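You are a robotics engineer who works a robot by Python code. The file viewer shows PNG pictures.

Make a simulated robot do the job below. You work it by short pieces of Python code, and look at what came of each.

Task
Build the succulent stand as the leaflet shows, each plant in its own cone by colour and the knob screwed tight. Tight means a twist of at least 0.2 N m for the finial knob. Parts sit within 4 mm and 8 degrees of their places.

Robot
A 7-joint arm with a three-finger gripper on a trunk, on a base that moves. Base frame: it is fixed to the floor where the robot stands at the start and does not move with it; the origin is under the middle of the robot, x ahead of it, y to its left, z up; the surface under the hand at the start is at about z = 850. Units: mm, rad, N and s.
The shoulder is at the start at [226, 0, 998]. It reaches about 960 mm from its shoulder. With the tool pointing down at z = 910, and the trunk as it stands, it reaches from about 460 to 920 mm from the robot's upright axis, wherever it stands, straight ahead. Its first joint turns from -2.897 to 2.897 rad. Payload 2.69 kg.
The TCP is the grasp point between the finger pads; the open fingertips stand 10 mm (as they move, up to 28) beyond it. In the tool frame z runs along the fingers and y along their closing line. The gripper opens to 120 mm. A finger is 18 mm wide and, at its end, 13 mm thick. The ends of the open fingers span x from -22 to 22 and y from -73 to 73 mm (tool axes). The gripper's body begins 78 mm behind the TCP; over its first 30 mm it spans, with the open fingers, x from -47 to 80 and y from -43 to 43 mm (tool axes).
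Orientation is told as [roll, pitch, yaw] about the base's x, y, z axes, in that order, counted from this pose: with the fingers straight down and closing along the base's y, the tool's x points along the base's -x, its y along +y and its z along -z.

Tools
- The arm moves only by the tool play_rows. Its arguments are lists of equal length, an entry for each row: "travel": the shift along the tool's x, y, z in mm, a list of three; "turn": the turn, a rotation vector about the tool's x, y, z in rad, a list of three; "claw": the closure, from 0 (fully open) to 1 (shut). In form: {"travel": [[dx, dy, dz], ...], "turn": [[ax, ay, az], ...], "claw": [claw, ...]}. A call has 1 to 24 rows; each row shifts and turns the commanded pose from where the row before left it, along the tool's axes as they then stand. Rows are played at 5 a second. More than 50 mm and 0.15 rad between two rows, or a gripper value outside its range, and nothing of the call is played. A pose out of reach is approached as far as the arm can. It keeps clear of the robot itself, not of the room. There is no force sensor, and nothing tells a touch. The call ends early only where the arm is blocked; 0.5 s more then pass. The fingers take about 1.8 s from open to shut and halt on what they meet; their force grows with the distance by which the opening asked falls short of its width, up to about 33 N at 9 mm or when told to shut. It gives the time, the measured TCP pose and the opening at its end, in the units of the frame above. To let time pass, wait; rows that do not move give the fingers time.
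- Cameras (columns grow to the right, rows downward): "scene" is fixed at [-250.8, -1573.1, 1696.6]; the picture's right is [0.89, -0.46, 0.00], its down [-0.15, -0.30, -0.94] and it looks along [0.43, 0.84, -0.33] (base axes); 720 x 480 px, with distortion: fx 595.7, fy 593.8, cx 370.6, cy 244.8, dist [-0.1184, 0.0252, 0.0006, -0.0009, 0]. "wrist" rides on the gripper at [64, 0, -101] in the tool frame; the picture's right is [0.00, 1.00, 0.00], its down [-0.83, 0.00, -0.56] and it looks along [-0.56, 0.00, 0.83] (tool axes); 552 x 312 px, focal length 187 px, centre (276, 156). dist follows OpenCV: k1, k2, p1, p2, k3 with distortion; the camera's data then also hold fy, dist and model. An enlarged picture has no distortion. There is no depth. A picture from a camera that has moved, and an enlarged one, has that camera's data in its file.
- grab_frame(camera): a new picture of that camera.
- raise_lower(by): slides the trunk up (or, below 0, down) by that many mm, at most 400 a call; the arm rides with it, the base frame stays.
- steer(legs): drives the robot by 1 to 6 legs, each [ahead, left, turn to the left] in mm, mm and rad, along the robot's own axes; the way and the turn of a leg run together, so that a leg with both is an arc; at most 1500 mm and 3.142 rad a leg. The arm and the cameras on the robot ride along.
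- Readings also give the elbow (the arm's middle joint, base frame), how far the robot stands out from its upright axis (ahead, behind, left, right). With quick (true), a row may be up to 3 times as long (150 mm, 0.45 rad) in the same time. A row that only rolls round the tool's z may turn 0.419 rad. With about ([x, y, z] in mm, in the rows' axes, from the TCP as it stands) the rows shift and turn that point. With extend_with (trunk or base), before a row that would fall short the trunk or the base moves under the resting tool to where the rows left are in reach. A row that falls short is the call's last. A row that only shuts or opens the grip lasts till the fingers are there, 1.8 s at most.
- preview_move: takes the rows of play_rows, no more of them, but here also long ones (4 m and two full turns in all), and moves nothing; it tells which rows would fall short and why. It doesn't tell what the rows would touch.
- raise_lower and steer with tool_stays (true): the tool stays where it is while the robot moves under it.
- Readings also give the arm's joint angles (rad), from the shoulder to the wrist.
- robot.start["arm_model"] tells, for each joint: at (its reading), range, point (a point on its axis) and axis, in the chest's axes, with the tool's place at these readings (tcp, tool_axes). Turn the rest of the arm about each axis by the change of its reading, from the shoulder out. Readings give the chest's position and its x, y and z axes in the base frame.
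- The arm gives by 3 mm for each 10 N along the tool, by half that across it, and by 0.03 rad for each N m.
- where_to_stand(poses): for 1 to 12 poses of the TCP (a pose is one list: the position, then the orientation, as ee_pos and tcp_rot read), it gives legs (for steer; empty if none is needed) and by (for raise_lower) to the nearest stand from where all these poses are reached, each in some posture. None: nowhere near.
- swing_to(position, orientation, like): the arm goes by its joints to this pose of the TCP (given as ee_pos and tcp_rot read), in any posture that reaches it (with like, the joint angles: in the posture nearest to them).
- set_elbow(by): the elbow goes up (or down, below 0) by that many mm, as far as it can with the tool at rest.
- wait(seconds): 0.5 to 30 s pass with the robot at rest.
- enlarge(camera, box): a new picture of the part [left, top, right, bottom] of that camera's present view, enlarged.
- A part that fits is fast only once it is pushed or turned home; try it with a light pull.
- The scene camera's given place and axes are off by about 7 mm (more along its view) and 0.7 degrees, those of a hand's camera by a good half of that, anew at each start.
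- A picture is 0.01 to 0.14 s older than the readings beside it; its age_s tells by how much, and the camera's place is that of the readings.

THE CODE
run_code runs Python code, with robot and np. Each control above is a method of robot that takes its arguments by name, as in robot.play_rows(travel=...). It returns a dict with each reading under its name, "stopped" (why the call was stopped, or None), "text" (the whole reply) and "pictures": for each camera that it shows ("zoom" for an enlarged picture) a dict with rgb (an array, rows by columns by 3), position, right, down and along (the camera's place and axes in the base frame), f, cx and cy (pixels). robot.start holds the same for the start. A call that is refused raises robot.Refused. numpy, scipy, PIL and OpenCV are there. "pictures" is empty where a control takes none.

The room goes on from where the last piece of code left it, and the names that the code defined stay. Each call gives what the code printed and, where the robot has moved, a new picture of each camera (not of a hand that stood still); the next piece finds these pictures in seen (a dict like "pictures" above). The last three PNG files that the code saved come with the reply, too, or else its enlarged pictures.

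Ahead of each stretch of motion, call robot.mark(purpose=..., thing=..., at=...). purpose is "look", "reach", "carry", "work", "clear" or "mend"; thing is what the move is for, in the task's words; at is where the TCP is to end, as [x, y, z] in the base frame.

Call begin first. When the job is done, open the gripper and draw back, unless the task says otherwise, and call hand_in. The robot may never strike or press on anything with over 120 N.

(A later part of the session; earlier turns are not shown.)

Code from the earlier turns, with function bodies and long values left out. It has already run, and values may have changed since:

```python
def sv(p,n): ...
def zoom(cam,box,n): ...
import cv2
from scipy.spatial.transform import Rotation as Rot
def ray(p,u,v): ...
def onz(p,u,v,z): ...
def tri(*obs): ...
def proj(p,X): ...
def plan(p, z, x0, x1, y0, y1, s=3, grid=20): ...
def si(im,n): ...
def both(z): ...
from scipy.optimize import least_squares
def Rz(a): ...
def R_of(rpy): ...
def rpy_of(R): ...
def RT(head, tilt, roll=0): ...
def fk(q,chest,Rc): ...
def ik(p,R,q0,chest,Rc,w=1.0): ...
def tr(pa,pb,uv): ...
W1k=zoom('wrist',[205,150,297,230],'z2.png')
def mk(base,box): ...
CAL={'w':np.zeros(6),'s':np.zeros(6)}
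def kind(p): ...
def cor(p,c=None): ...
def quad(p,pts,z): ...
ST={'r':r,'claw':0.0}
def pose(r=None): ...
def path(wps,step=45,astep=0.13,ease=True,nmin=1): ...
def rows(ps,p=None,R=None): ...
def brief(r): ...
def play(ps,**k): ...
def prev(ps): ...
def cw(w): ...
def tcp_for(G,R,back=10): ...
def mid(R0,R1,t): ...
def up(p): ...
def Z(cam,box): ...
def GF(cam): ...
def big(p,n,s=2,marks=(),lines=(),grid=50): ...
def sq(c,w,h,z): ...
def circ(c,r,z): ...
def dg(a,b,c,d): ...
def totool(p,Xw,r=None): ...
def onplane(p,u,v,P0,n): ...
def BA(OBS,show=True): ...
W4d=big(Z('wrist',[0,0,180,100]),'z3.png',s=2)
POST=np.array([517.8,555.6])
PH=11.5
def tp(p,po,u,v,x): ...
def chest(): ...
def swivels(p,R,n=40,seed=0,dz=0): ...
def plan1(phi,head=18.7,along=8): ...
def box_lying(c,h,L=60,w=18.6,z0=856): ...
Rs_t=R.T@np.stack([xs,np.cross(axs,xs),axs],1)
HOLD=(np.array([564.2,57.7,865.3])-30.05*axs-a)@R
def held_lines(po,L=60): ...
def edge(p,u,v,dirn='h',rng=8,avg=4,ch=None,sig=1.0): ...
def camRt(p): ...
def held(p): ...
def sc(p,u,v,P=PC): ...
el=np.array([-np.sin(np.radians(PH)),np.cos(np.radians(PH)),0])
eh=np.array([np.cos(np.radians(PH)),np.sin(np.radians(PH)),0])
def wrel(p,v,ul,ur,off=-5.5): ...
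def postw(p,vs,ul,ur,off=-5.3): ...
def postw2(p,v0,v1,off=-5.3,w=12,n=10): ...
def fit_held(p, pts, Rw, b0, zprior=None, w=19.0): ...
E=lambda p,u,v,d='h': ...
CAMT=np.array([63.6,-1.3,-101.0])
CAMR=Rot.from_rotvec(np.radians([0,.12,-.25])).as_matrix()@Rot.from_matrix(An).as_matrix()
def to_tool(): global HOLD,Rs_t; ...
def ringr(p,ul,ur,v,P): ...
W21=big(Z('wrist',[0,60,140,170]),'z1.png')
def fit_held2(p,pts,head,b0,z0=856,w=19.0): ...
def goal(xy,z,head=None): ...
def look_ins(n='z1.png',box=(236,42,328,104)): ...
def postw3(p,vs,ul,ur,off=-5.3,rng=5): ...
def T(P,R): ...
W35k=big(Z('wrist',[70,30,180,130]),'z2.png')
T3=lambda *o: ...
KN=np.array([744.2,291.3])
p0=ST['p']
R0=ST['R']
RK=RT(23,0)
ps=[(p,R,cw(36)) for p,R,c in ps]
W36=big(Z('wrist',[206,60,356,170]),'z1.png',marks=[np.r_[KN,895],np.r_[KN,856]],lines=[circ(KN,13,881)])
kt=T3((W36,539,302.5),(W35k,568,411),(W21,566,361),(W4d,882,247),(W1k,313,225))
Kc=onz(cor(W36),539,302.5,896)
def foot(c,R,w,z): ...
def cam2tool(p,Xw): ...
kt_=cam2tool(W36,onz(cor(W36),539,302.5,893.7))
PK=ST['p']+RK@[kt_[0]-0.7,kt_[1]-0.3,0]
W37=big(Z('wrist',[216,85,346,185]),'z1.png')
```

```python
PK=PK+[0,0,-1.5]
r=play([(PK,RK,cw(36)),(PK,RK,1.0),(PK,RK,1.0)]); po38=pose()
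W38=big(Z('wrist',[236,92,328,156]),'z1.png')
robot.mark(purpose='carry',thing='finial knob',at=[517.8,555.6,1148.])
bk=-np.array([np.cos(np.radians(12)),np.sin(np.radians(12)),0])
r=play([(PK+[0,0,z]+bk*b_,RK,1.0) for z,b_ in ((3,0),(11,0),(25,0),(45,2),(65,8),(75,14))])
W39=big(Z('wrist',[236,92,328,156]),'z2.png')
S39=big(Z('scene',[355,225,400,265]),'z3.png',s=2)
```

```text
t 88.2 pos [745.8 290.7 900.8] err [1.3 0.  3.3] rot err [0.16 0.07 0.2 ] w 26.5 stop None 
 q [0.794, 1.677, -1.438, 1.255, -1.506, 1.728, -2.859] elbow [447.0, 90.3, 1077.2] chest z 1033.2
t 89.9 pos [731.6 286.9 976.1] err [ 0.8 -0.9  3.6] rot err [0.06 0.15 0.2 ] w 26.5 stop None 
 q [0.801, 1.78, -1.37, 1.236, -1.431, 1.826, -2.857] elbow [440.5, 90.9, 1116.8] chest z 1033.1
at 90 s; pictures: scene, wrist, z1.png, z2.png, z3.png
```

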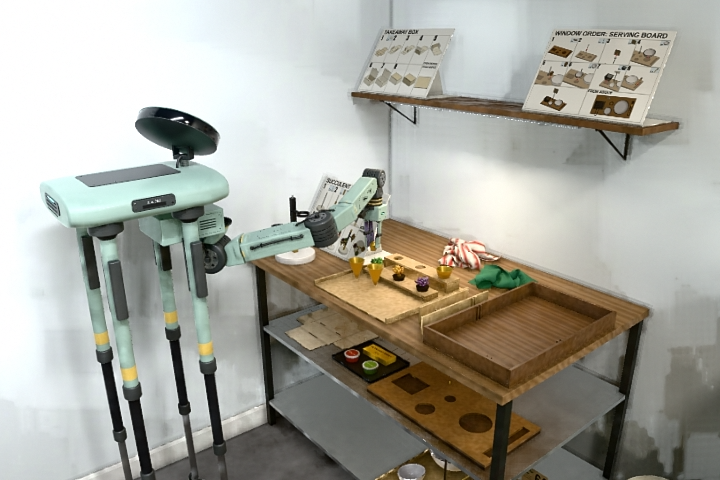

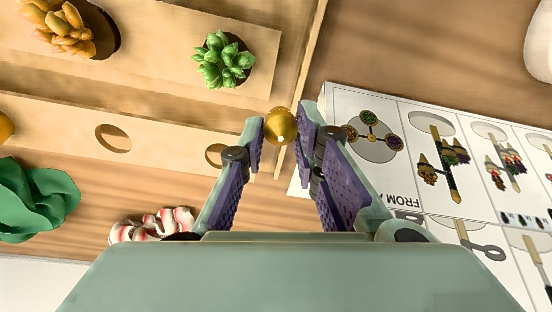

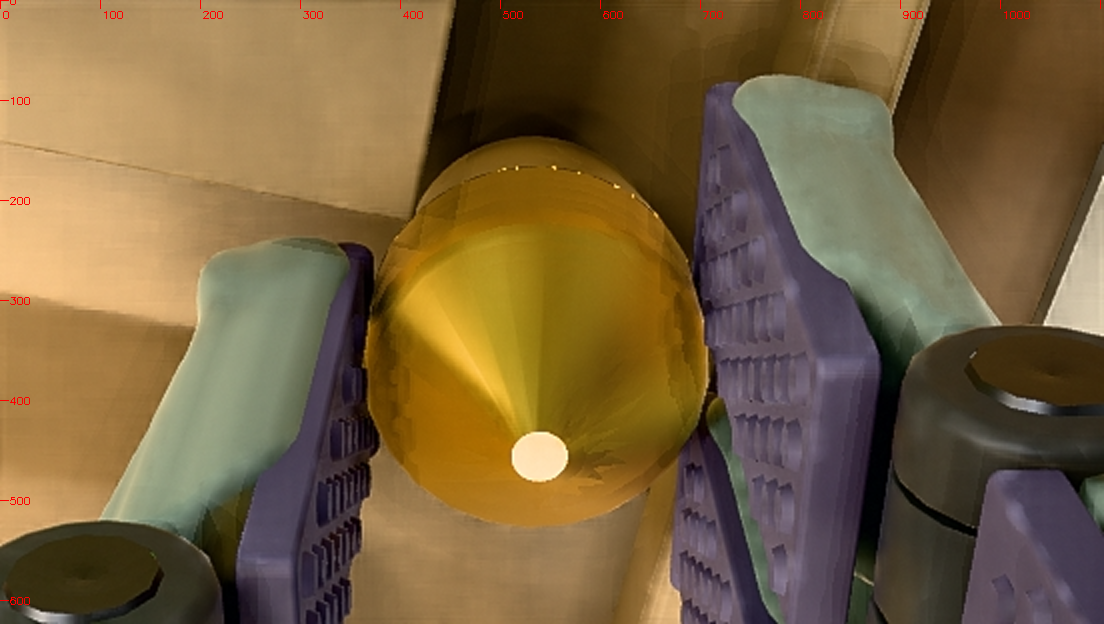

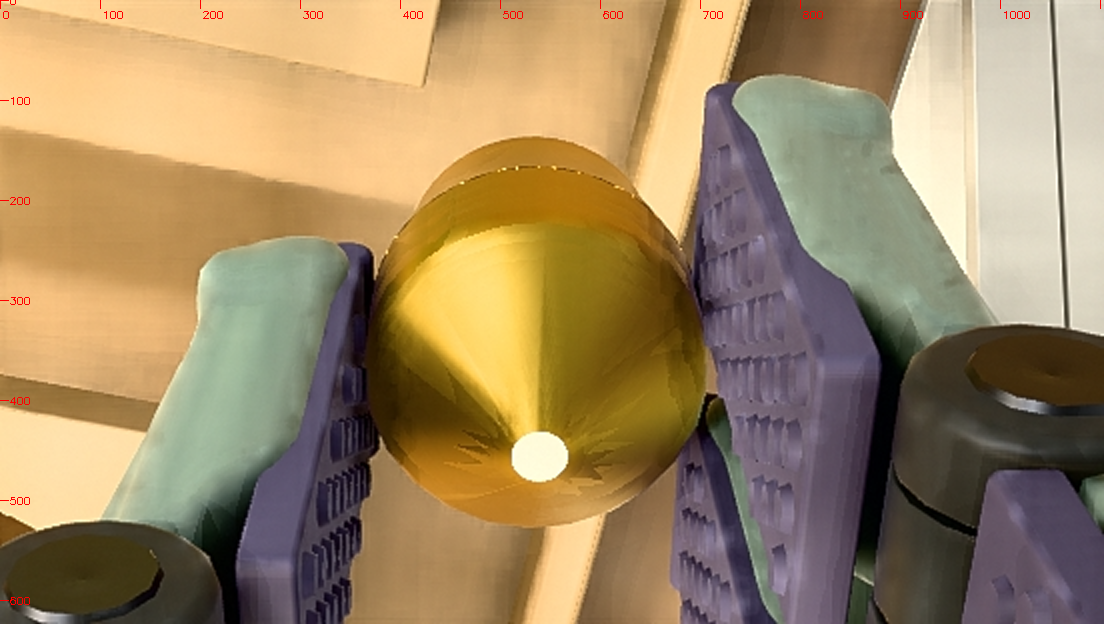

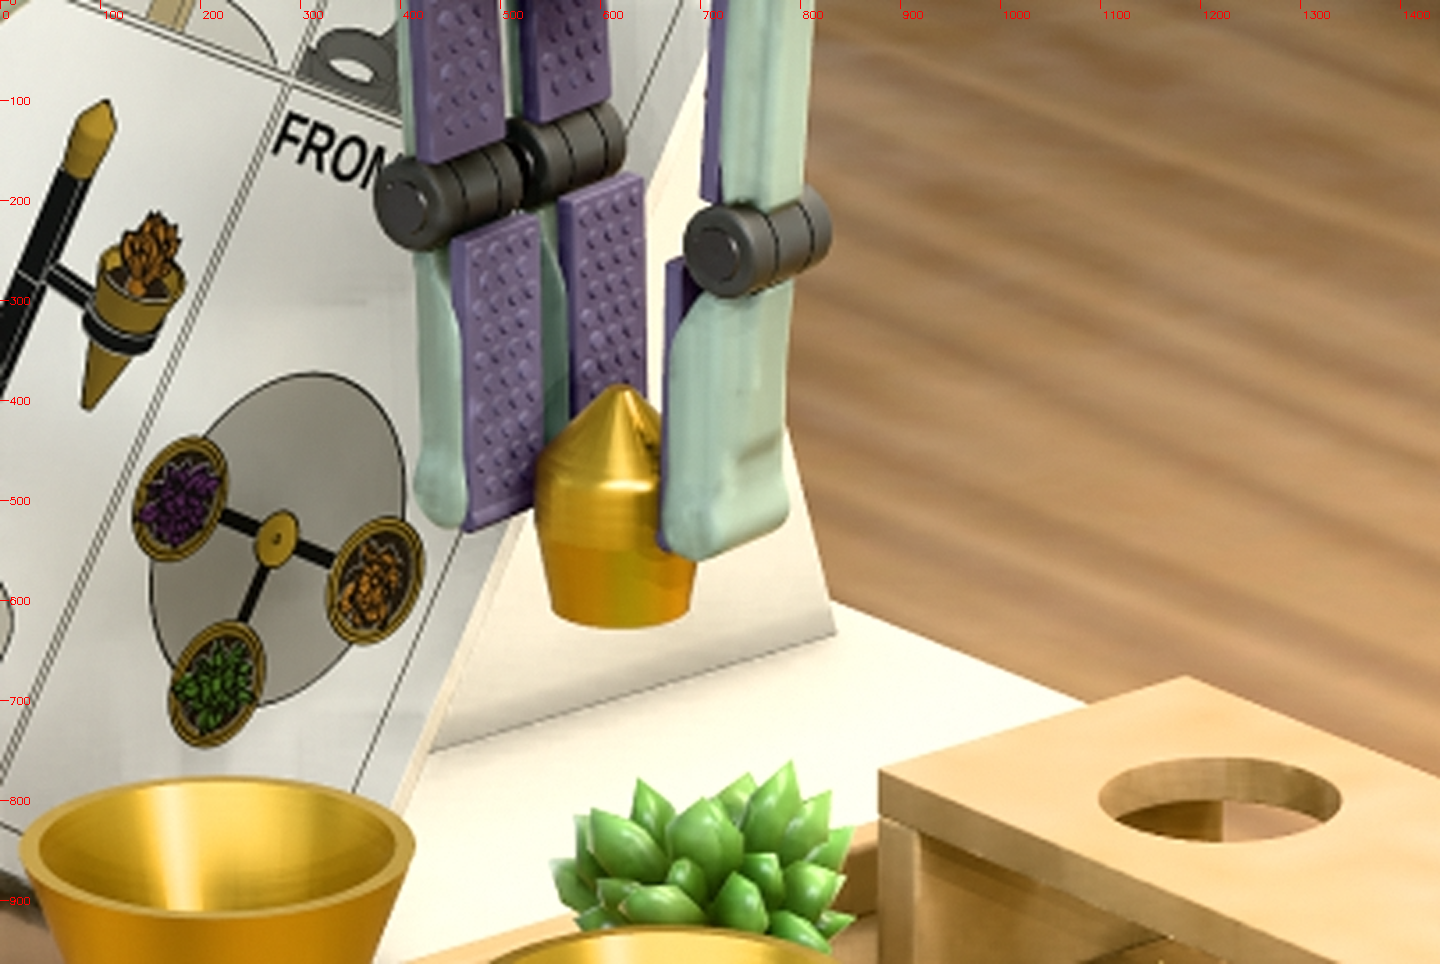

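```python
p=W39; o,A=camRt(p); o38,A38=camRt(W38); Rw0=A@A38.T
meas=dict(left=E(p,367,360),right=E(p,709,355),far=E(p,538,527,'v'),near24=224,near14=167,near0=E(p,535,136,'v'),tip=(540,457)); print(meas)
def kcirc(x,r,z):
    Rk=Rot.from_rotvec(np.radians([x[3],x[4],0])).as_matrix()@Rw0; t=np.linspace(0,2*np.pi,361)
    return proj(cor(p),x[:3]+np.stack([r*np.cos(t),r*np.sin(t),np.full(361,z)],1)@Rk.T)
def f(x):
    c24=kcirc(x,13,x[5]); c14=kcirc(x,13,x[6]); c0=kcirc(x,x[7],0); tp_=kcirc(x,0,x[8])[0]
    return [(c24[:,0].min()-meas['left'])/1.5,(c24[:,0].max()-meas['right'])/1.5,(c24[:,1].max()-meas['far'])/1,(c24[:,1].min()-224)/2,(c14[:,1].min()-167)/1,(c0[:,1].min()-meas['near0'])/1,(tp_[0]-540)/1,(tp_[1]-457)/1,x[3]/.3,x[4]/.3,(x[5]-24)/.5,(x[6]-13.8)/.5,(x[7]-10.9)/.2,(x[8]-36.3)/.5]
s=least_squares(f,[731,287,932,0,0,24,14,11,36.3]); print(s.x,np.round(s.fun,1))
Rk=Rot.from_rotvec(np.radians([s.x[3],s.x[4],0])).as_matrix()@Rw0@Rz(np.radians(23))
B_c=(s.x[:3]-o)@A; Rs_c=A.T@Rk; to_tool(); print(Rs_t)
for h in (70,76,82):
    RK2=RT(h,0); Pt=np.r_[POST,1120]-RK2@HOLD
    ps=path([(np.array([660,300,1080.]),RT(32,0),1.0),(np.array([560,450,1163.]),RT(h-14,0),1.0),(Pt,RK2,1.0)],step=42); print(h,Pt,end=' '); prev(ps+[(Pt+[0,0,-24],RK2,1.)])
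```

```text
{'left': 364.3, 'right': 712.2, 'far': 527.5, 'near24': 224, 'near14': 167, 'near0': 136.3, 'tip': (540, 457)}
[728.812 286.538 933.958   0.048   0.06   24.197  13.587  10.675  35.82 ] [ 1.6 -2.   1.1 -2.   0.2 -0.5  0.2  0.3  0.2  0.2  0.4 -0.4 -1.1 -1. ]
HOLD [ 2.329  0.675 42.309]
[[-1.    -0.004 -0.001]
 [-0.004  1.     0.001]
 [ 0.001  0.001 -1.   ]]
70 [ 519.231  557.557 1162.309] 14 every row is in reach
76 [ 519.019  557.696 1162.309] 14 would fall short: row 11, 13 (row 11: joint 6, 7 at its end (1 is at the shoulder); short by 38.0 mm and 0.087 rad; another posture of the arm reaches the last pose; with extend_with the robot looks for a place from which the rows are in reach)
82 [ 518.793  557.812 1162.309] 14 would fall short: row 7, 8, 9, 10, 11, 12 (row 7: joint 6, 7 at its end (1 is at the shoulder); short by 7.0 mm and 0.035 rad; another posture of the arm reaches the last pose; with extend_with the robot looks for a place from which the rows are in reach)
at 90 s; pictures: scene, wrist
```

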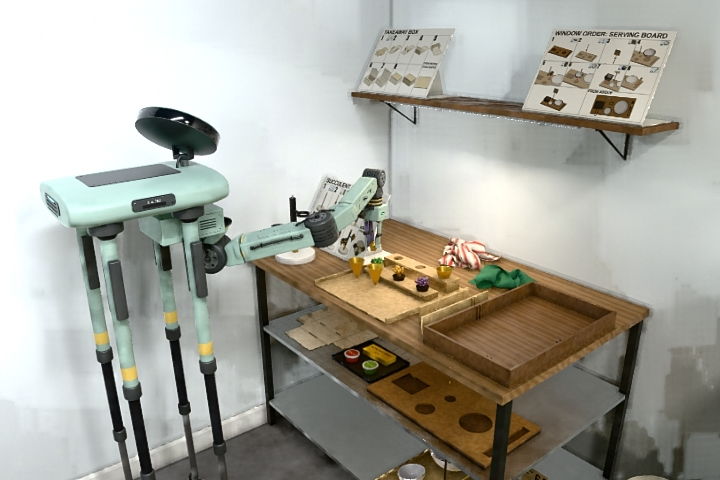

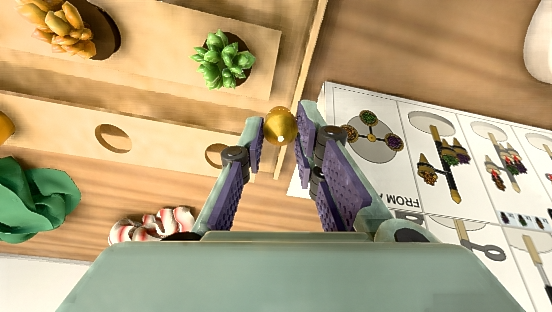

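```python
meas['left'],meas['right']=367,709
def f2(x): return f(x)+[(cam2tool(p,x[:3])[2]-44.5)/.5]
s=least_squares(f2,s.x); print(s.x,np.round(s.fun,1))
Rk=Rot.from_rotvec(np.radians([s.x[3],s.x[4],0])).as_matrix()@Rw0@Rz(np.radians(23))
B_c=(s.x[:3]-o)@A; Rs_c=A.T@Rk; to_tool()
HK=66; RK2=RT(HK,0); Pt=np.r_[POST,1117.5]-RK2@HOLD; print(Pt)
ps=path([(np.array([660,300,1080.]),RT(32,0),1.0),(np.array([560,450,1164.]),RT(HK-14,0),1.0),(Pt,RK2,1.0)],step=42); prev(ps); print(np.array([q[0] for q in ps]).round(0))
r=play(ps); print(r["joints allow a turn about the tool's z of"] if "joints allow a turn about the tool's z of" in r else '')
def look_knob(n='z1.png',box=(236,72,328,150)):
    p=Z('wrist',box); b,Rw=held(p); print('bottom',b.round(1),'rpy',np.degrees(Rot.from_matrix(Rw).as_euler('xyz')).round(2))
    q=big(p,'t.png',grid=0); import os; os.remove('t.png')
    big(p,n,lines=[circ(b,10.9,b[2]),sq(b,18.8,PH,1097.3),sq(b,13.3,PH,1097.3),circ(b,4,1097.3),circ(b,4,1108.5)])
    return q
W40=look_knob(); sv(W40,'z2.png')
S40=big(Z('scene',[262,160,332,210]),'z3.png',s=1)
```

```text
[729.507 286.86  932.147   0.033   0.023  24.61   13.379  10.787  36.242] [ 1.  -1.2  0.2 -0.7  0.4 -0.2  0.1  0.   0.1  0.1  1.2 -0.8 -0.6 -0.1 -0.8]
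HOLD [ 1.558  0.69  44.119]
[ 519.064  556.743 1161.619]
13 every row is in reach
[[ 720.  288.  991.]
 [ 700.  290. 1025.]
 [ 678.  295. 1057.]
 [ 654.  303. 1087.]
 [ 631.  323. 1112.]
 [ 612.  351. 1132.]
 [ 594.  382. 1148.]
 [ 577.  415. 1159.]
 [ 560.  450. 1164.]
 [ 544.  486. 1164.]
 [ 530.  523. 1163.]
 [ 523.  545. 1162.]
 [ 519.  557. 1162.]]
t 93.0 pos [ 517.5  553.7 1162.8] err [-1.6 -3.   1.2] rot err [ 0.13 -0.12  0.06] w 26.5 stop None 
 q [0.374, 2.124, -1.206, 1.34, -1.065, 1.997, -2.896] elbow [432.1, 241.8, 1231.1] chest z 1032.9
[5.934, 0.0]
bottom [ 514.9  551.7 1119.1] rpy [-0.17 -0.19 65.82]
at 93 s; pictures: scene, wrist, z1.png, z2.png, z3.png
```

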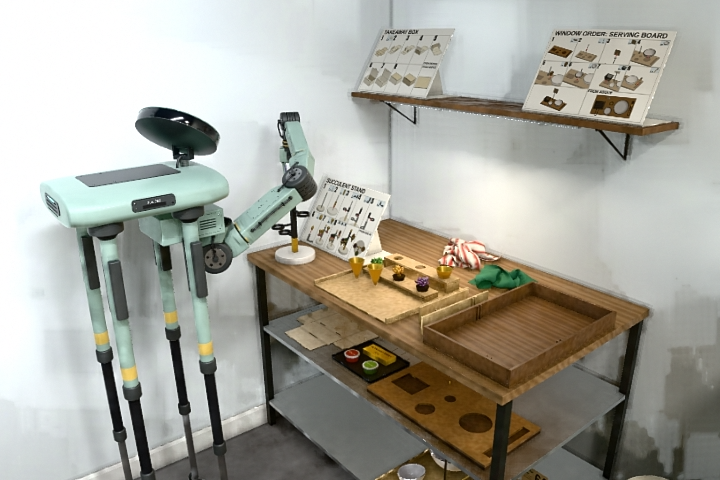

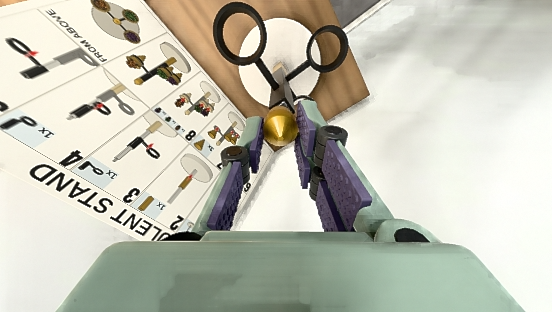

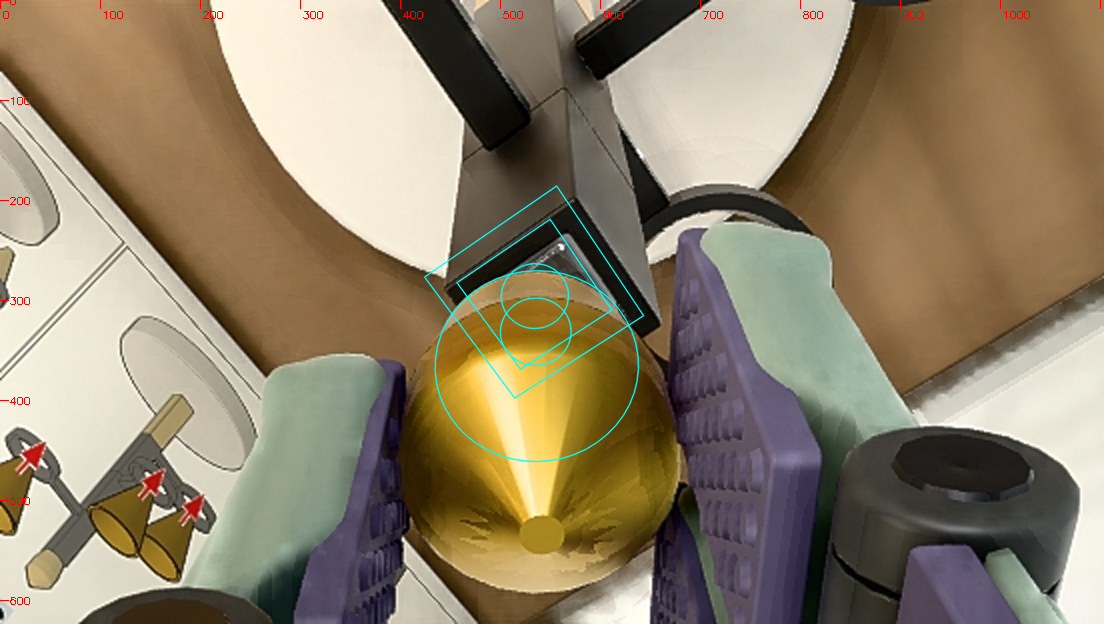

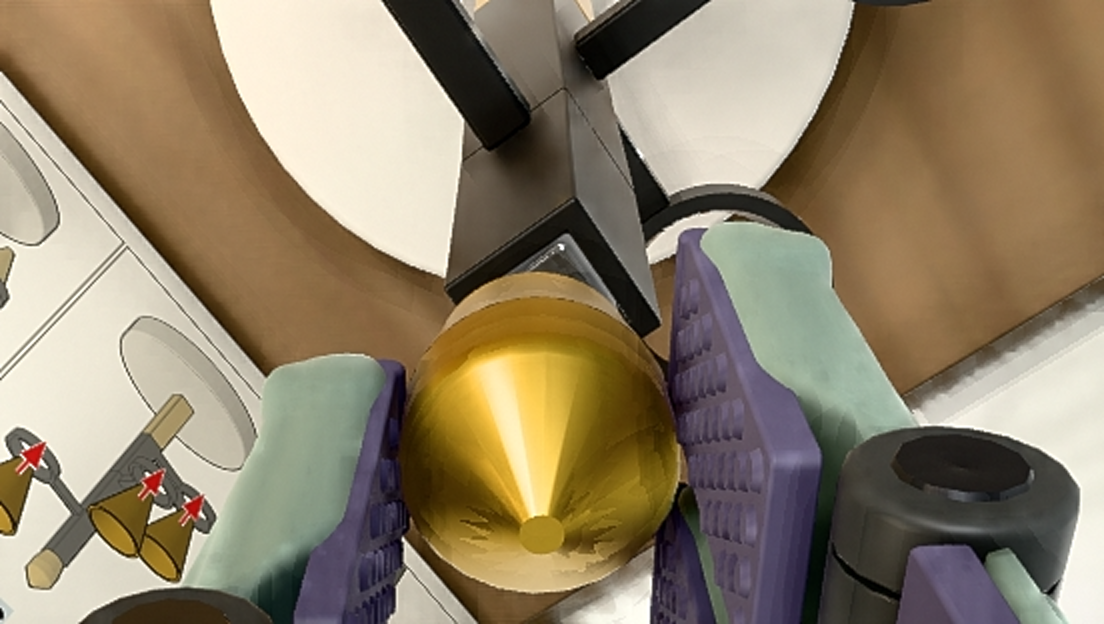

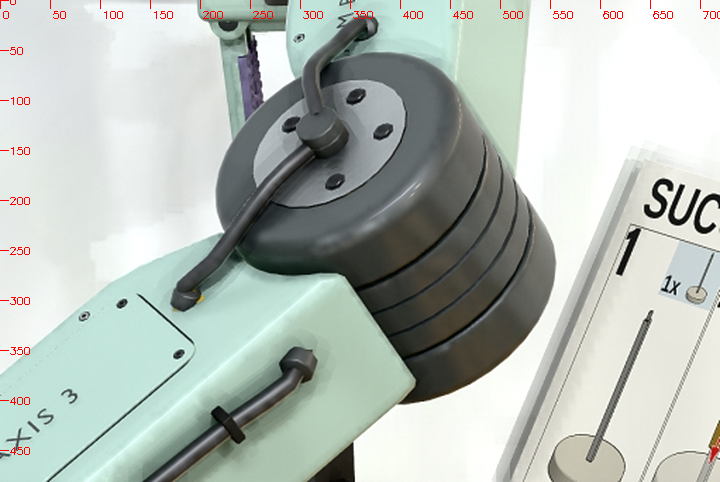

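```python
def stack_off(p,near,left,right,postc=None,z=1097.3):
    b,_=held(p); P=[onz(cor(p),*q,z) for q in (near,left,right)]
    c=(P[1]+P[2])/2; print('sides',np.linalg.norm(P[1]-P[0]).round(2),np.linalg.norm(P[2]-P[0]).round(2),'diag',np.linalg.norm(P[2]-P[1]).round(2),'head',np.degrees(np.arctan2(*(P[1]-P[0])[1::-1])).round(1))
    c2=P[0]+9.4*(eh+el); print('stack centre - knob',(c-b).round(2),(c2-b).round(2))
    if postc: print('post centre - knob',(onz(cor(p),*postc,1095.0)+5.4*(eh+el)-b).round(2))
    return c-b
im=W40['rgb']; si(cv2.resize(np.clip(im[170:350,430:680].astype(float)**.75*4,0,255).astype(np.uint8),None,fx=5,fy=5,interpolation=cv2.INTER_CUBIC),'z1.png')
d=stack_off(W40,(574,198),(446,290),(660,326),(563,242))
```

```text
sides 18.52 18.76 diag 26.09 head 12.9
stack centre - knob [ -1.52   2.22 -21.81] [ -1.31   2.05 -21.81]
post centre - knob [ -1.11   2.32 -24.11]
at 93 s; pictures: z1.png
```

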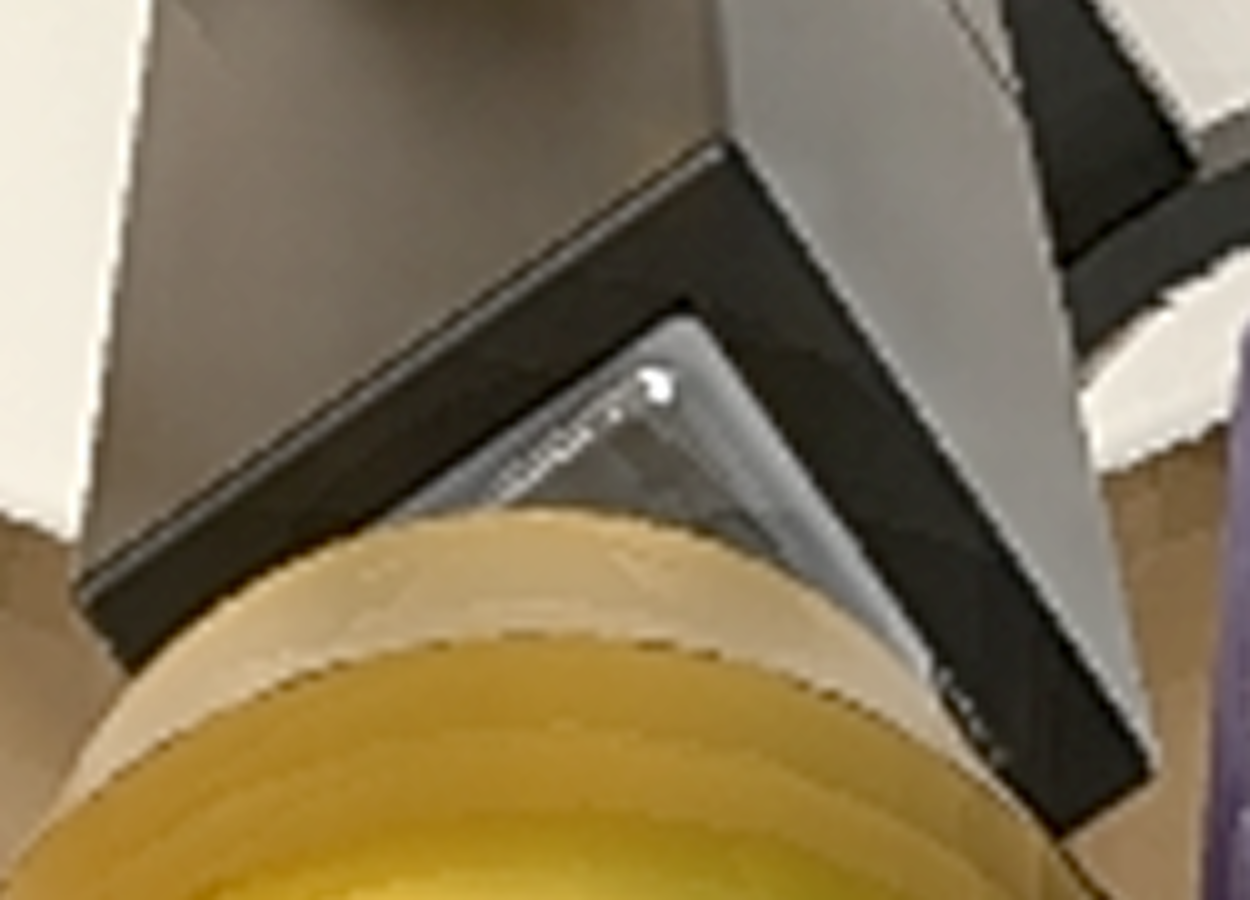

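```python
p0=ST['p']+[-1.1,2.3,0]
r=play([(p0+[0,0,z],ST['R'],1.0) for z in (-2.5,-5.5,-7)])
W41=look_knob()
def crop(p,x0,y0,x1,y1,n,s=5,g=.75):
    im=p['rgb'][y0:y1,x0:x1].astype(float); im=np.clip(255*(im/255)**g,0,255).astype(np.uint8); im=cv2.resize(im,None,fx=s,fy=s,interpolation=cv2.INTER_CUBIC)
    for u in range((x0//20+1)*20,x1,20): cv2.putText(im,str(u),((u-x0)*s-12,22),0,.4,(255,0,0),1); cv2.line(im,((u-x0)*s,0),((u-x0)*s,8),(255,0,0),1)
    for v in range((y0//20+1)*20,y1,20): cv2.putText(im,str(v),(10,(v-y0)*s+4),0,.4,(255,0,0),1); cv2.line(im,(0,(v-y0)*s),(8,(v-y0)*s),(255,0,0),1)
    si(im,n)
crop(W41,410,180,670,360,'z2.png')
```

```text
t 93.8 pos [ 517.8  557.2 1156.9] err [-0.2 -1.8  2.3] rot err [ 0.28 -0.06 -0.05] w 26.5 stop None 
 q [0.368, 2.115, -1.213, 1.349, -1.07, 1.986, -2.889] elbow [435.6, 245.6, 1232.1] chest z 1032.9
bottom [ 515.3  554.9 1113. ] rpy [-0.15 -0.09 65.82]
at 94 s; pictures: scene, wrist, z1.png, z2.png
```

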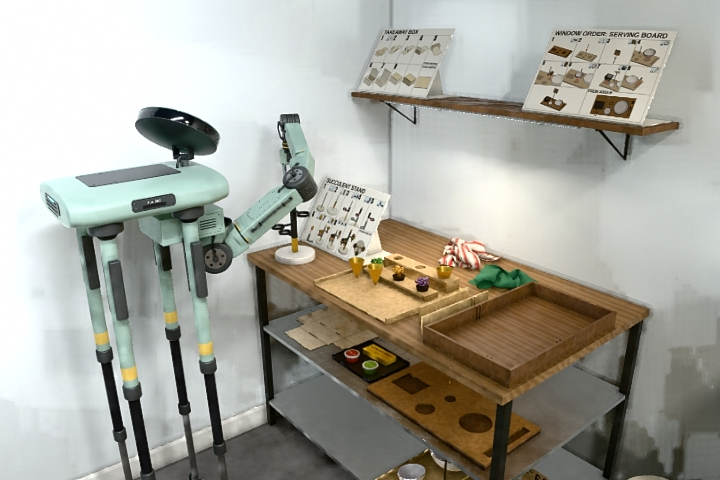

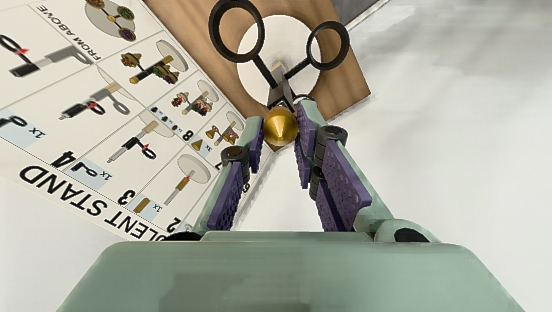

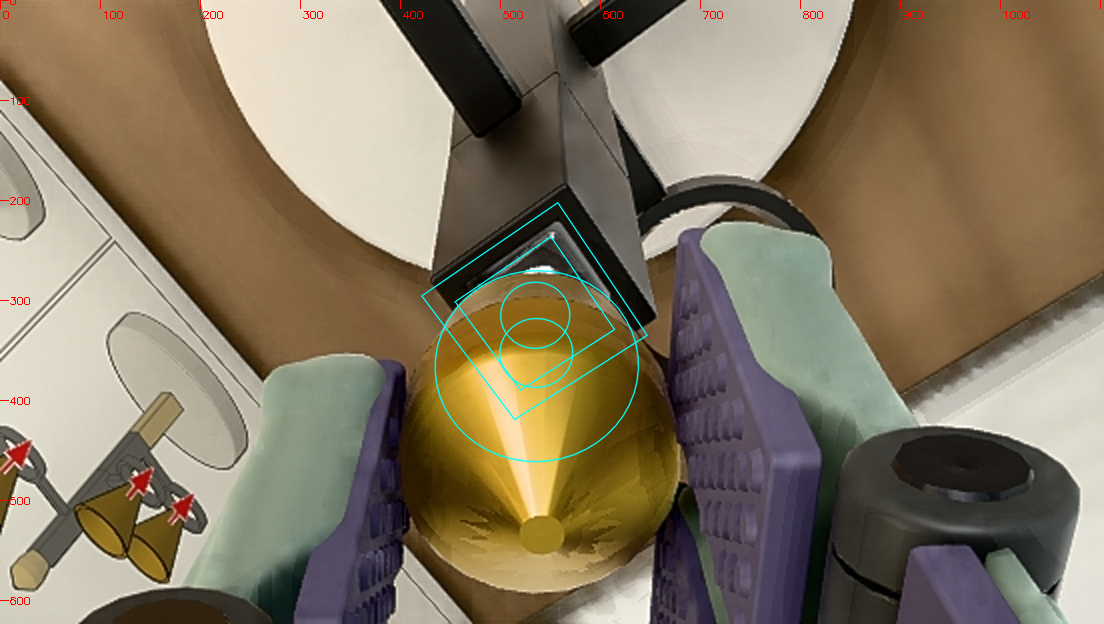

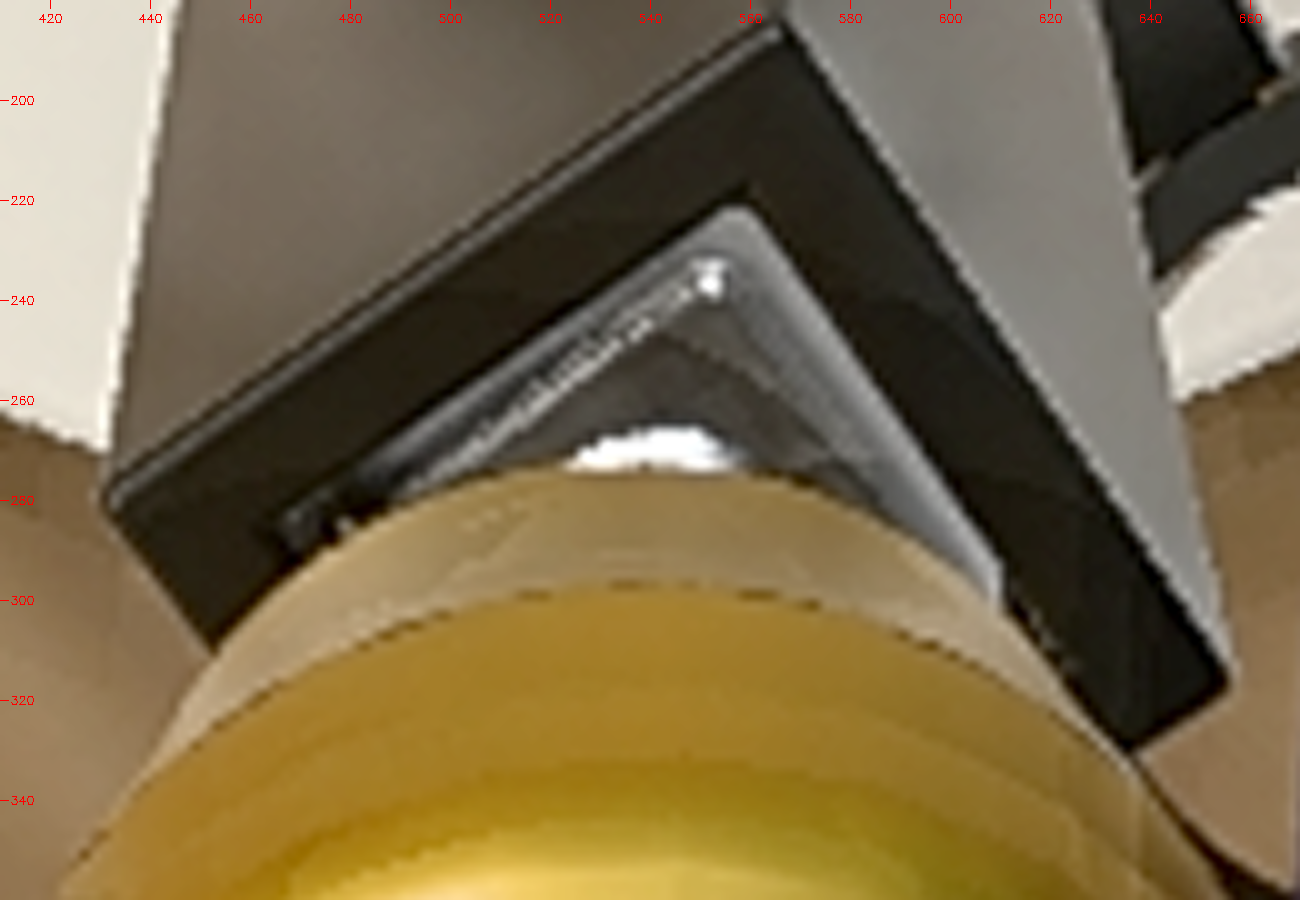

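```python
d=stack_off(W41,(566,184),(430,280),(656,317),(554,231))
b,Rw=held(W41); hv=Rw[:,0]; lv=Rw[:,1]
P=onz(cor(W41),542,265,1096.0)+3.9*hv-b; print('stud centre - knob',P,P@hv,P@lv,' stack',d@hv,d@lv)
# independent height check from the spacing of the sleeve joint and the top (55 mm apart)
o1,d1=ray(cor(W41),566,184); o2,d2=ray(cor(W41),556,71.5)
def g(x): return np.r_[proj(cor(W41),x)[0]-(566,184),proj(cor(W41),x-[0,0,55.1])[0]-(556,71.5)]
s=least_squares(g,b); print('corner by height',s.x,s.fun)
```

```text
sides 18.79 18.68 diag 26.44 head 12.2
stack centre - knob [ -1.69  -1.51 -15.7 ] [ -1.61  -1.55 -15.7 ]
post centre - knob [ -1.29  -1.24 -18.  ]
stud centre - knob [ -1.264  -1.26  -16.991] -1.6930447342546204 0.6807486939025272  stack -2.092452159448254 0.9625082693803007
corner by height [ 507.013  544.446 1089.642] [ 0.048 -0.004 -0.06   0.005]
at 94 s; pictures: none, as the robot has not moved
```

```python
p0=ST['p']+[-0.9,-0.8,0]
r=play([(p0+[0,0,-1.5],ST['R'],1.0)])
W42=look_knob(); crop(W42,410,180,670,360,'z2.png')
```

```text
t 94.3 pos [ 517.1  556.  1155.5] err [ 0.  -2.2  2.4] rot err [ 0.28 -0.06 -0.05] w 26.5 stop None 
 q [0.374, 2.114, -1.211, 1.358, -1.07, 1.983, -2.885] elbow [435.0, 242.2, 1227.2] chest z 1032.9
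bottom [ 516.2  554.9 1111.9] rpy [-0.15 -0.16 65.69]
at 94 s; pictures: scene, wrist, z1.png, z2.png
```

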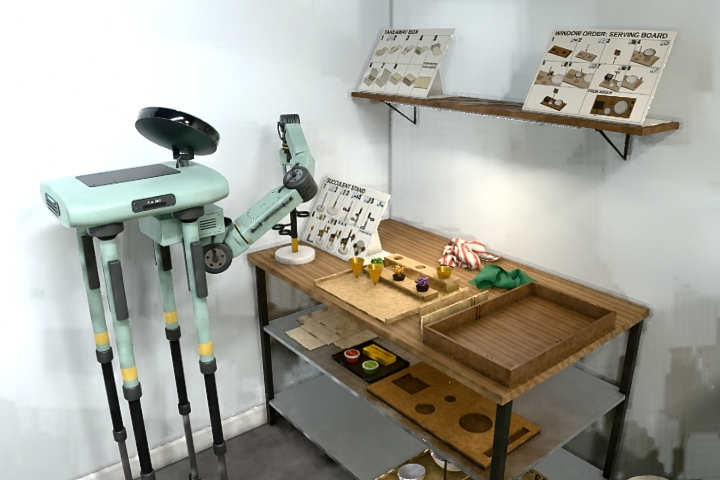

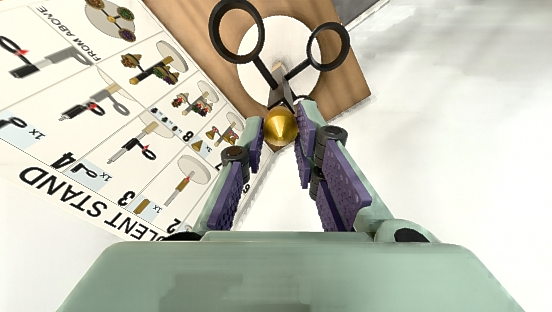

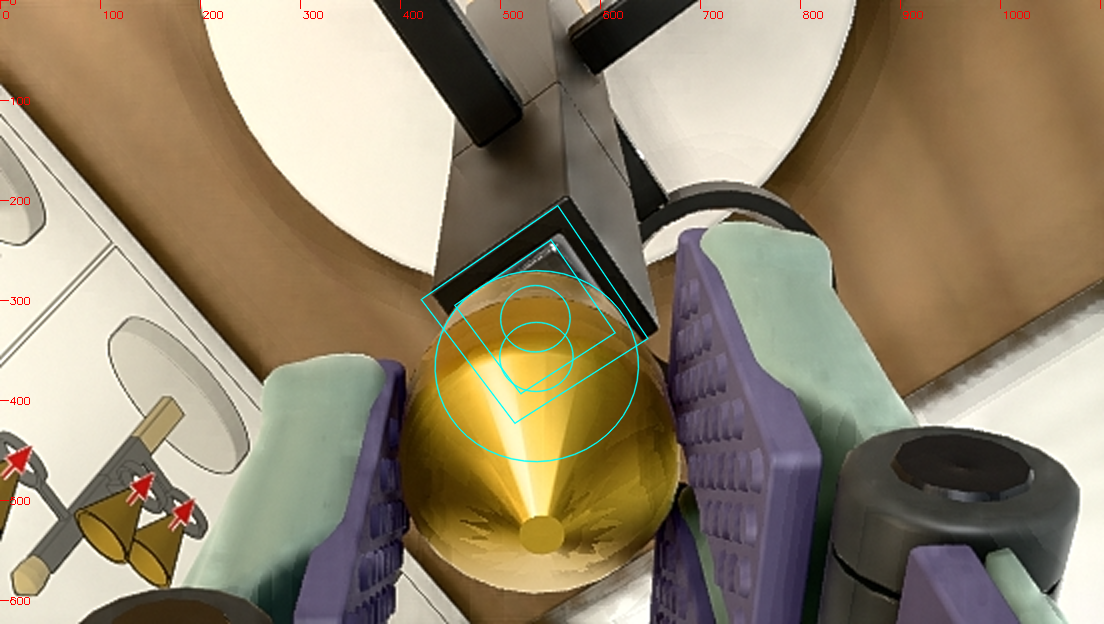

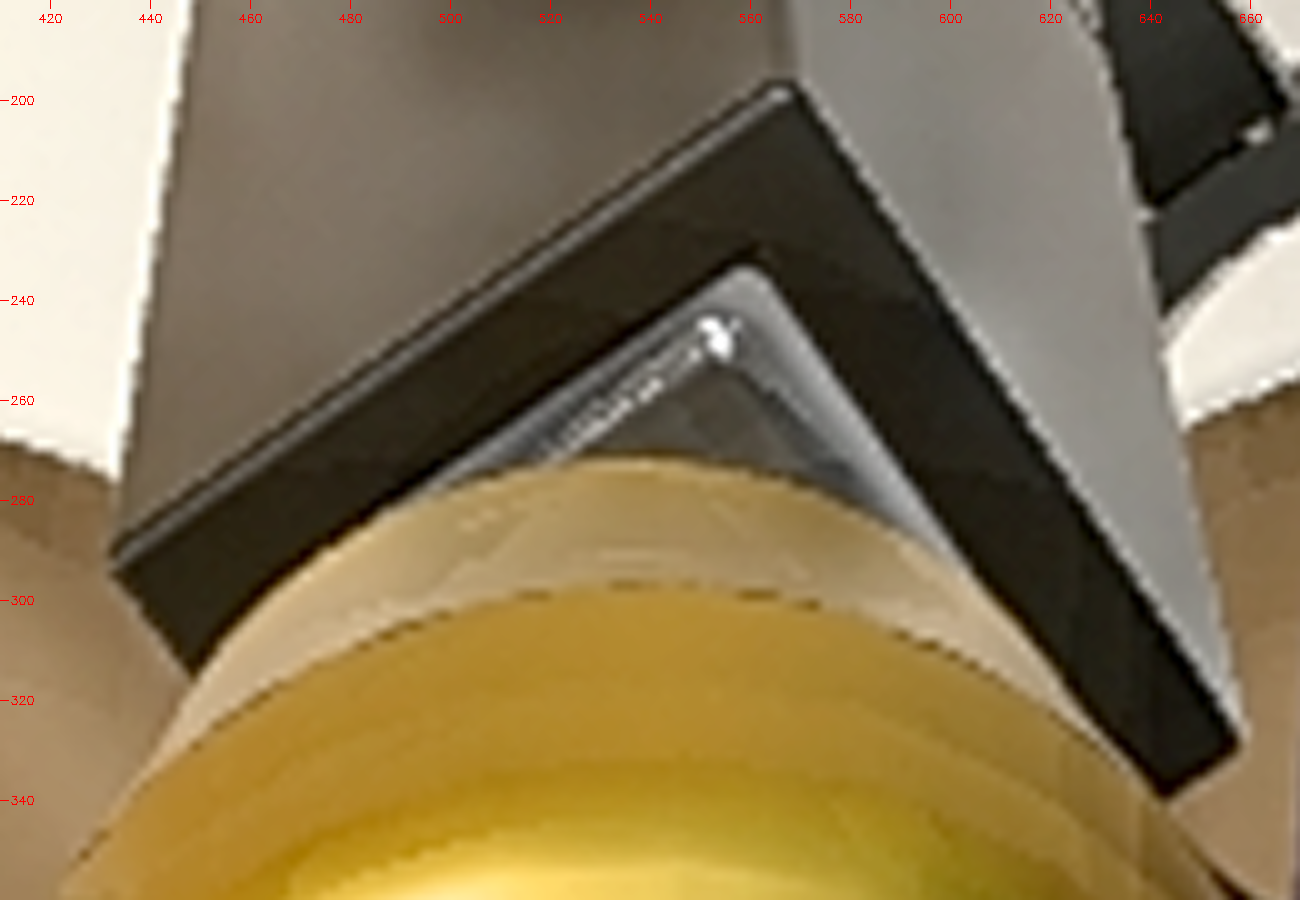

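```python
d=stack_off(W42,(567,195),(431.5,292),(658,328),(555,243))
BOXW=[262,104,322,164]
REF=Z('scene',BOXW); sv(REF,'z3.png')
BOXS=[264,205,324,268]
REFS=Z('scene',BOXS)
def shift(a,b,x0,y0,x1,y1,m=90):
    A=cv2.cvtColor(a['rgb'],cv2.COLOR_RGB2GRAY).astype(np.float32); B=cv2.cvtColor(b['rgb'],cv2.COLOR_RGB2GRAY).astype(np.float32)
    A=cv2.GaussianBlur(A,(0,0),1.2);B=cv2.GaussianBlur(B,(0,0),1.2)
    X0,Y0=max(0,x0-m),max(0,y0-m); r_=cv2.matchTemplate(B[Y0:y1+m,X0:x1+m],A[y0:y1,x0:x1],cv2.TM_CCOEFF_NORMED); j,i=np.unravel_index(r_.argmax(),r_.shape)
    sub=lambda l,c,h:0.5*(l-h)/(l-2*c+h)
    dx=i+X0-x0+(sub(*r_[j,i-1:i+2]) if 0<i<r_.shape[1]-1 else 0); dy=j+Y0-y0+(sub(*r_[j-1:j+2,i]) if 0<j<r_.shape[0]-1 else 0)
    return np.array([dx,dy]),r_.max()
ZREF=ST['p'][2]
def track():
    c=Z('scene',BOXW); d,q=shift(REF,c,270,55,450,170); k=2235/REF['f']
    print('wrist moved: right %.2f, up %.2f (match %.2f); commanded up %.2f'%(d[0]*k,-d[1]*k/0.99,q,ST['p'][2]-ZREF)); return c
p0=ST['p']+0.6*lv-0.3*hv; p0[2]=ST['p'][2]
r=play([(p0+[0,0,z],ST['R'],1.0) for z in (-1,-2.5,-4.2,-6)])
c=track(); W43=look_knob(); crop(W43,410,180,670,360,'z2.png')
```

```text
sides 18.79 18.76 diag 26.42 head 12.6
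stack centre - knob [ -1.49  -0.54 -14.58] [ -1.37  -0.68 -14.58]
post centre - knob [ -1.    -0.24 -16.88]
t 95.4 pos [ 517.5  557.2 1149.5] err [ 1.1 -1.   2.4] rot err [0.13 0.01 0.06] w 26.5 stop None 
 q [0.377, 2.105, -1.215, 1.374, -1.072, 1.977, -2.878] elbow [436.6, 244.4, 1224.4] chest z 1032.9
wrist moved: right -0.63, up -5.70 (match 1.00); commanded up -6.00
bottom [ 514.7  553.8 1105.4] rpy [-0.28  0.01 65.78]
at 95 s; pictures: scene, wrist, z3.png, z1.png, z2.png
```

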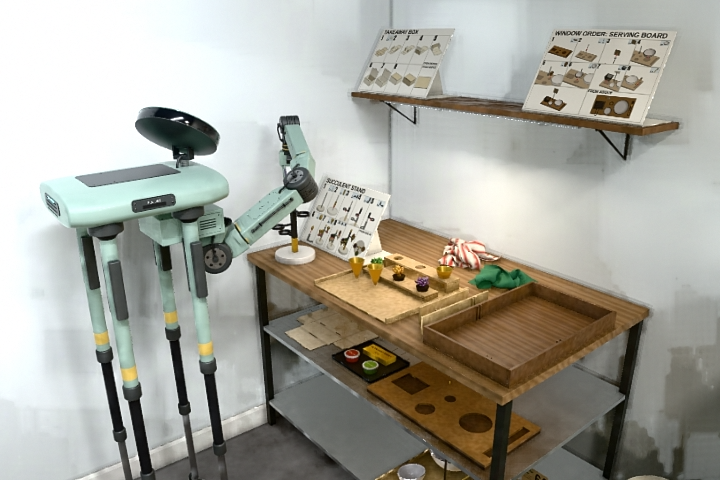

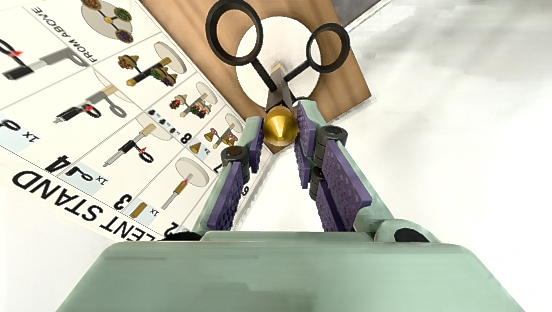

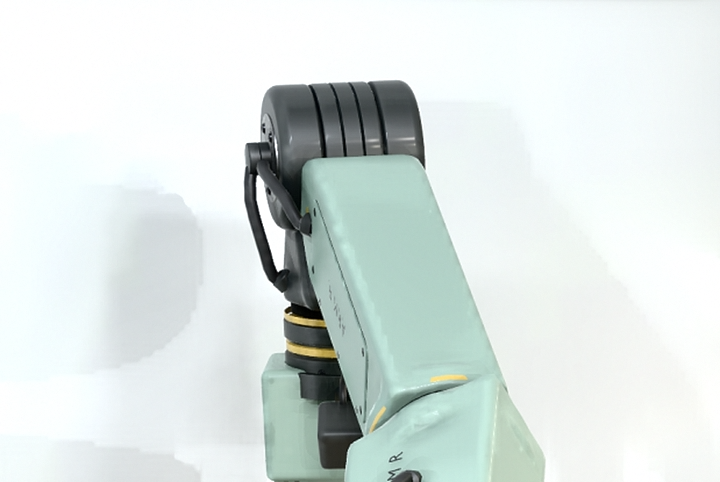

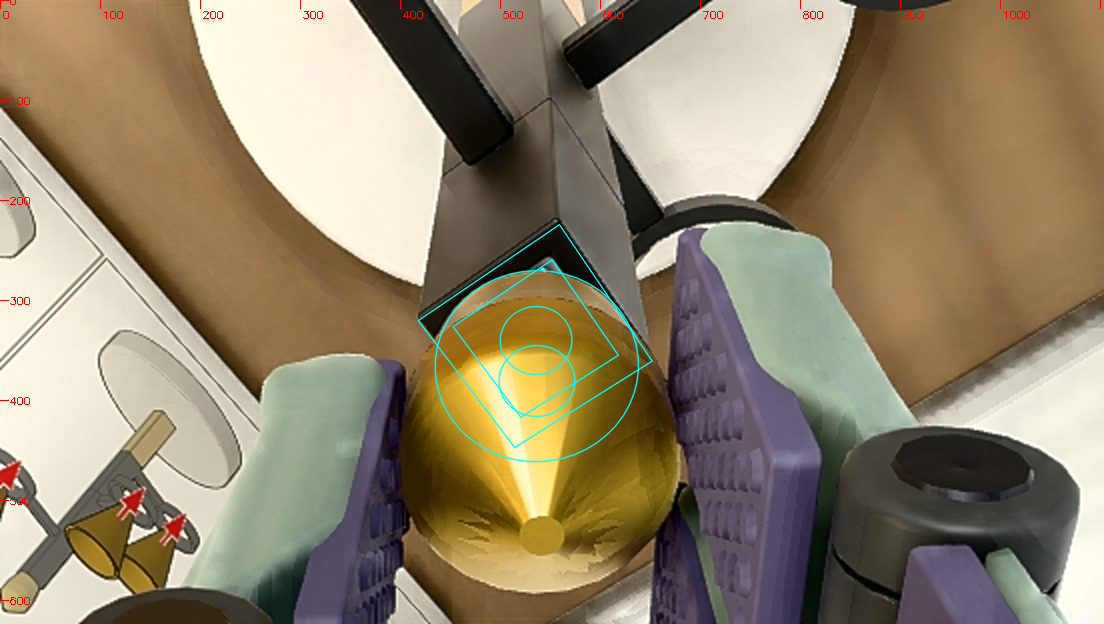

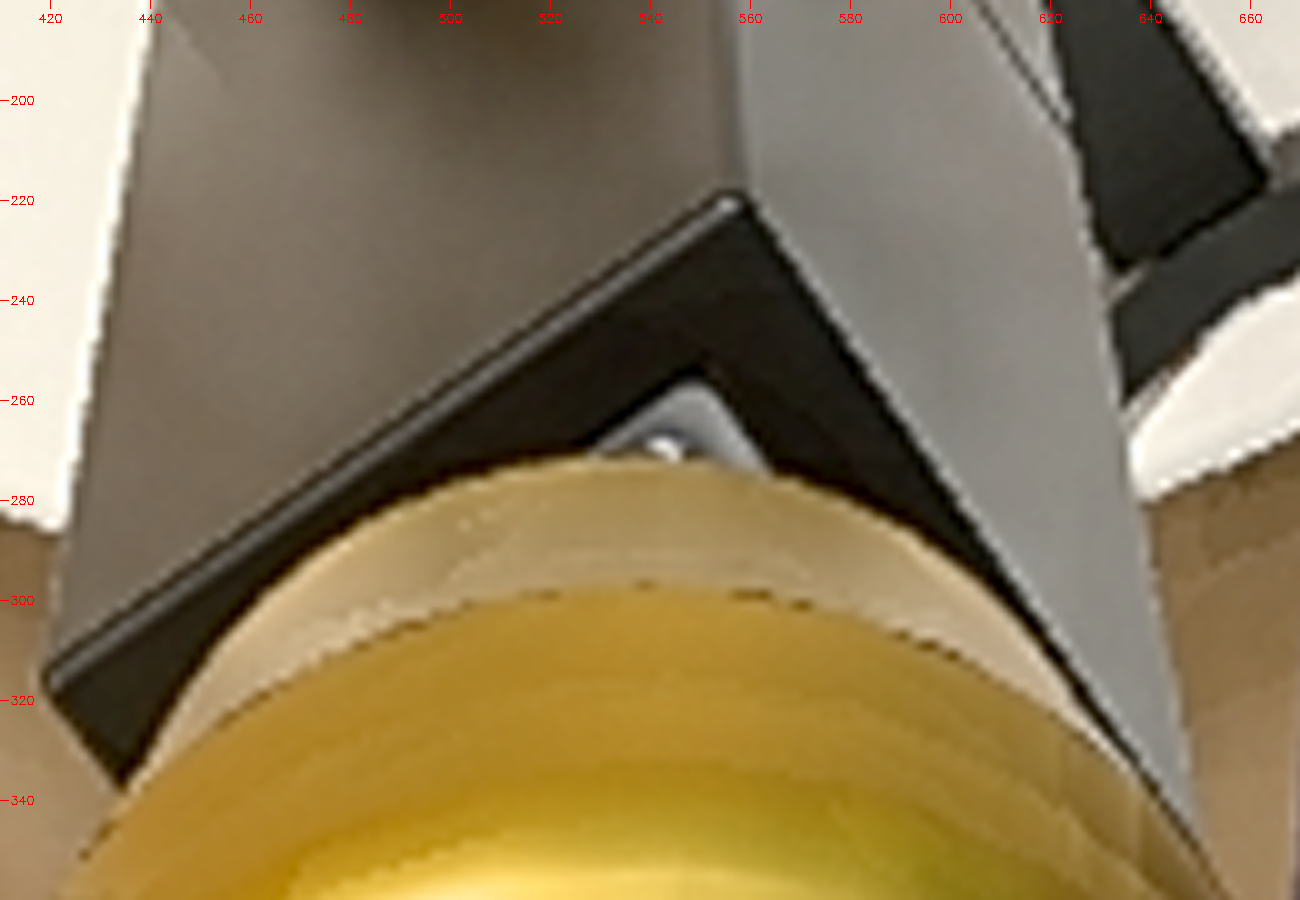

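```python
p0=ST['p']
r=play([(p0+[0,0,z],ST['R'],1.0) for z in (-1.5,-3)])
c=track(); W44=look_knob(); crop(W44,410,180,670,360,'z2.png')
```

```text
t 96.1 pos [ 515.2  556.1 1148.3] err [-1.2 -2.1  4.2] rot err [0.13 0.01 0.06] w 26.5 stop None 
 q [0.38, 2.101, -1.215, 1.382, -1.072, 1.972, -2.875] elbow [436.5, 240.8, 1224.5] chest z 1033.1
wrist moved: right -0.34, up -8.01 (match 1.00); commanded up -9.00
bottom [ 514.   554.1 1104. ] rpy [-0.19 -0.05 65.86]
at 96 s; pictures: scene, wrist, z1.png, z2.png
```

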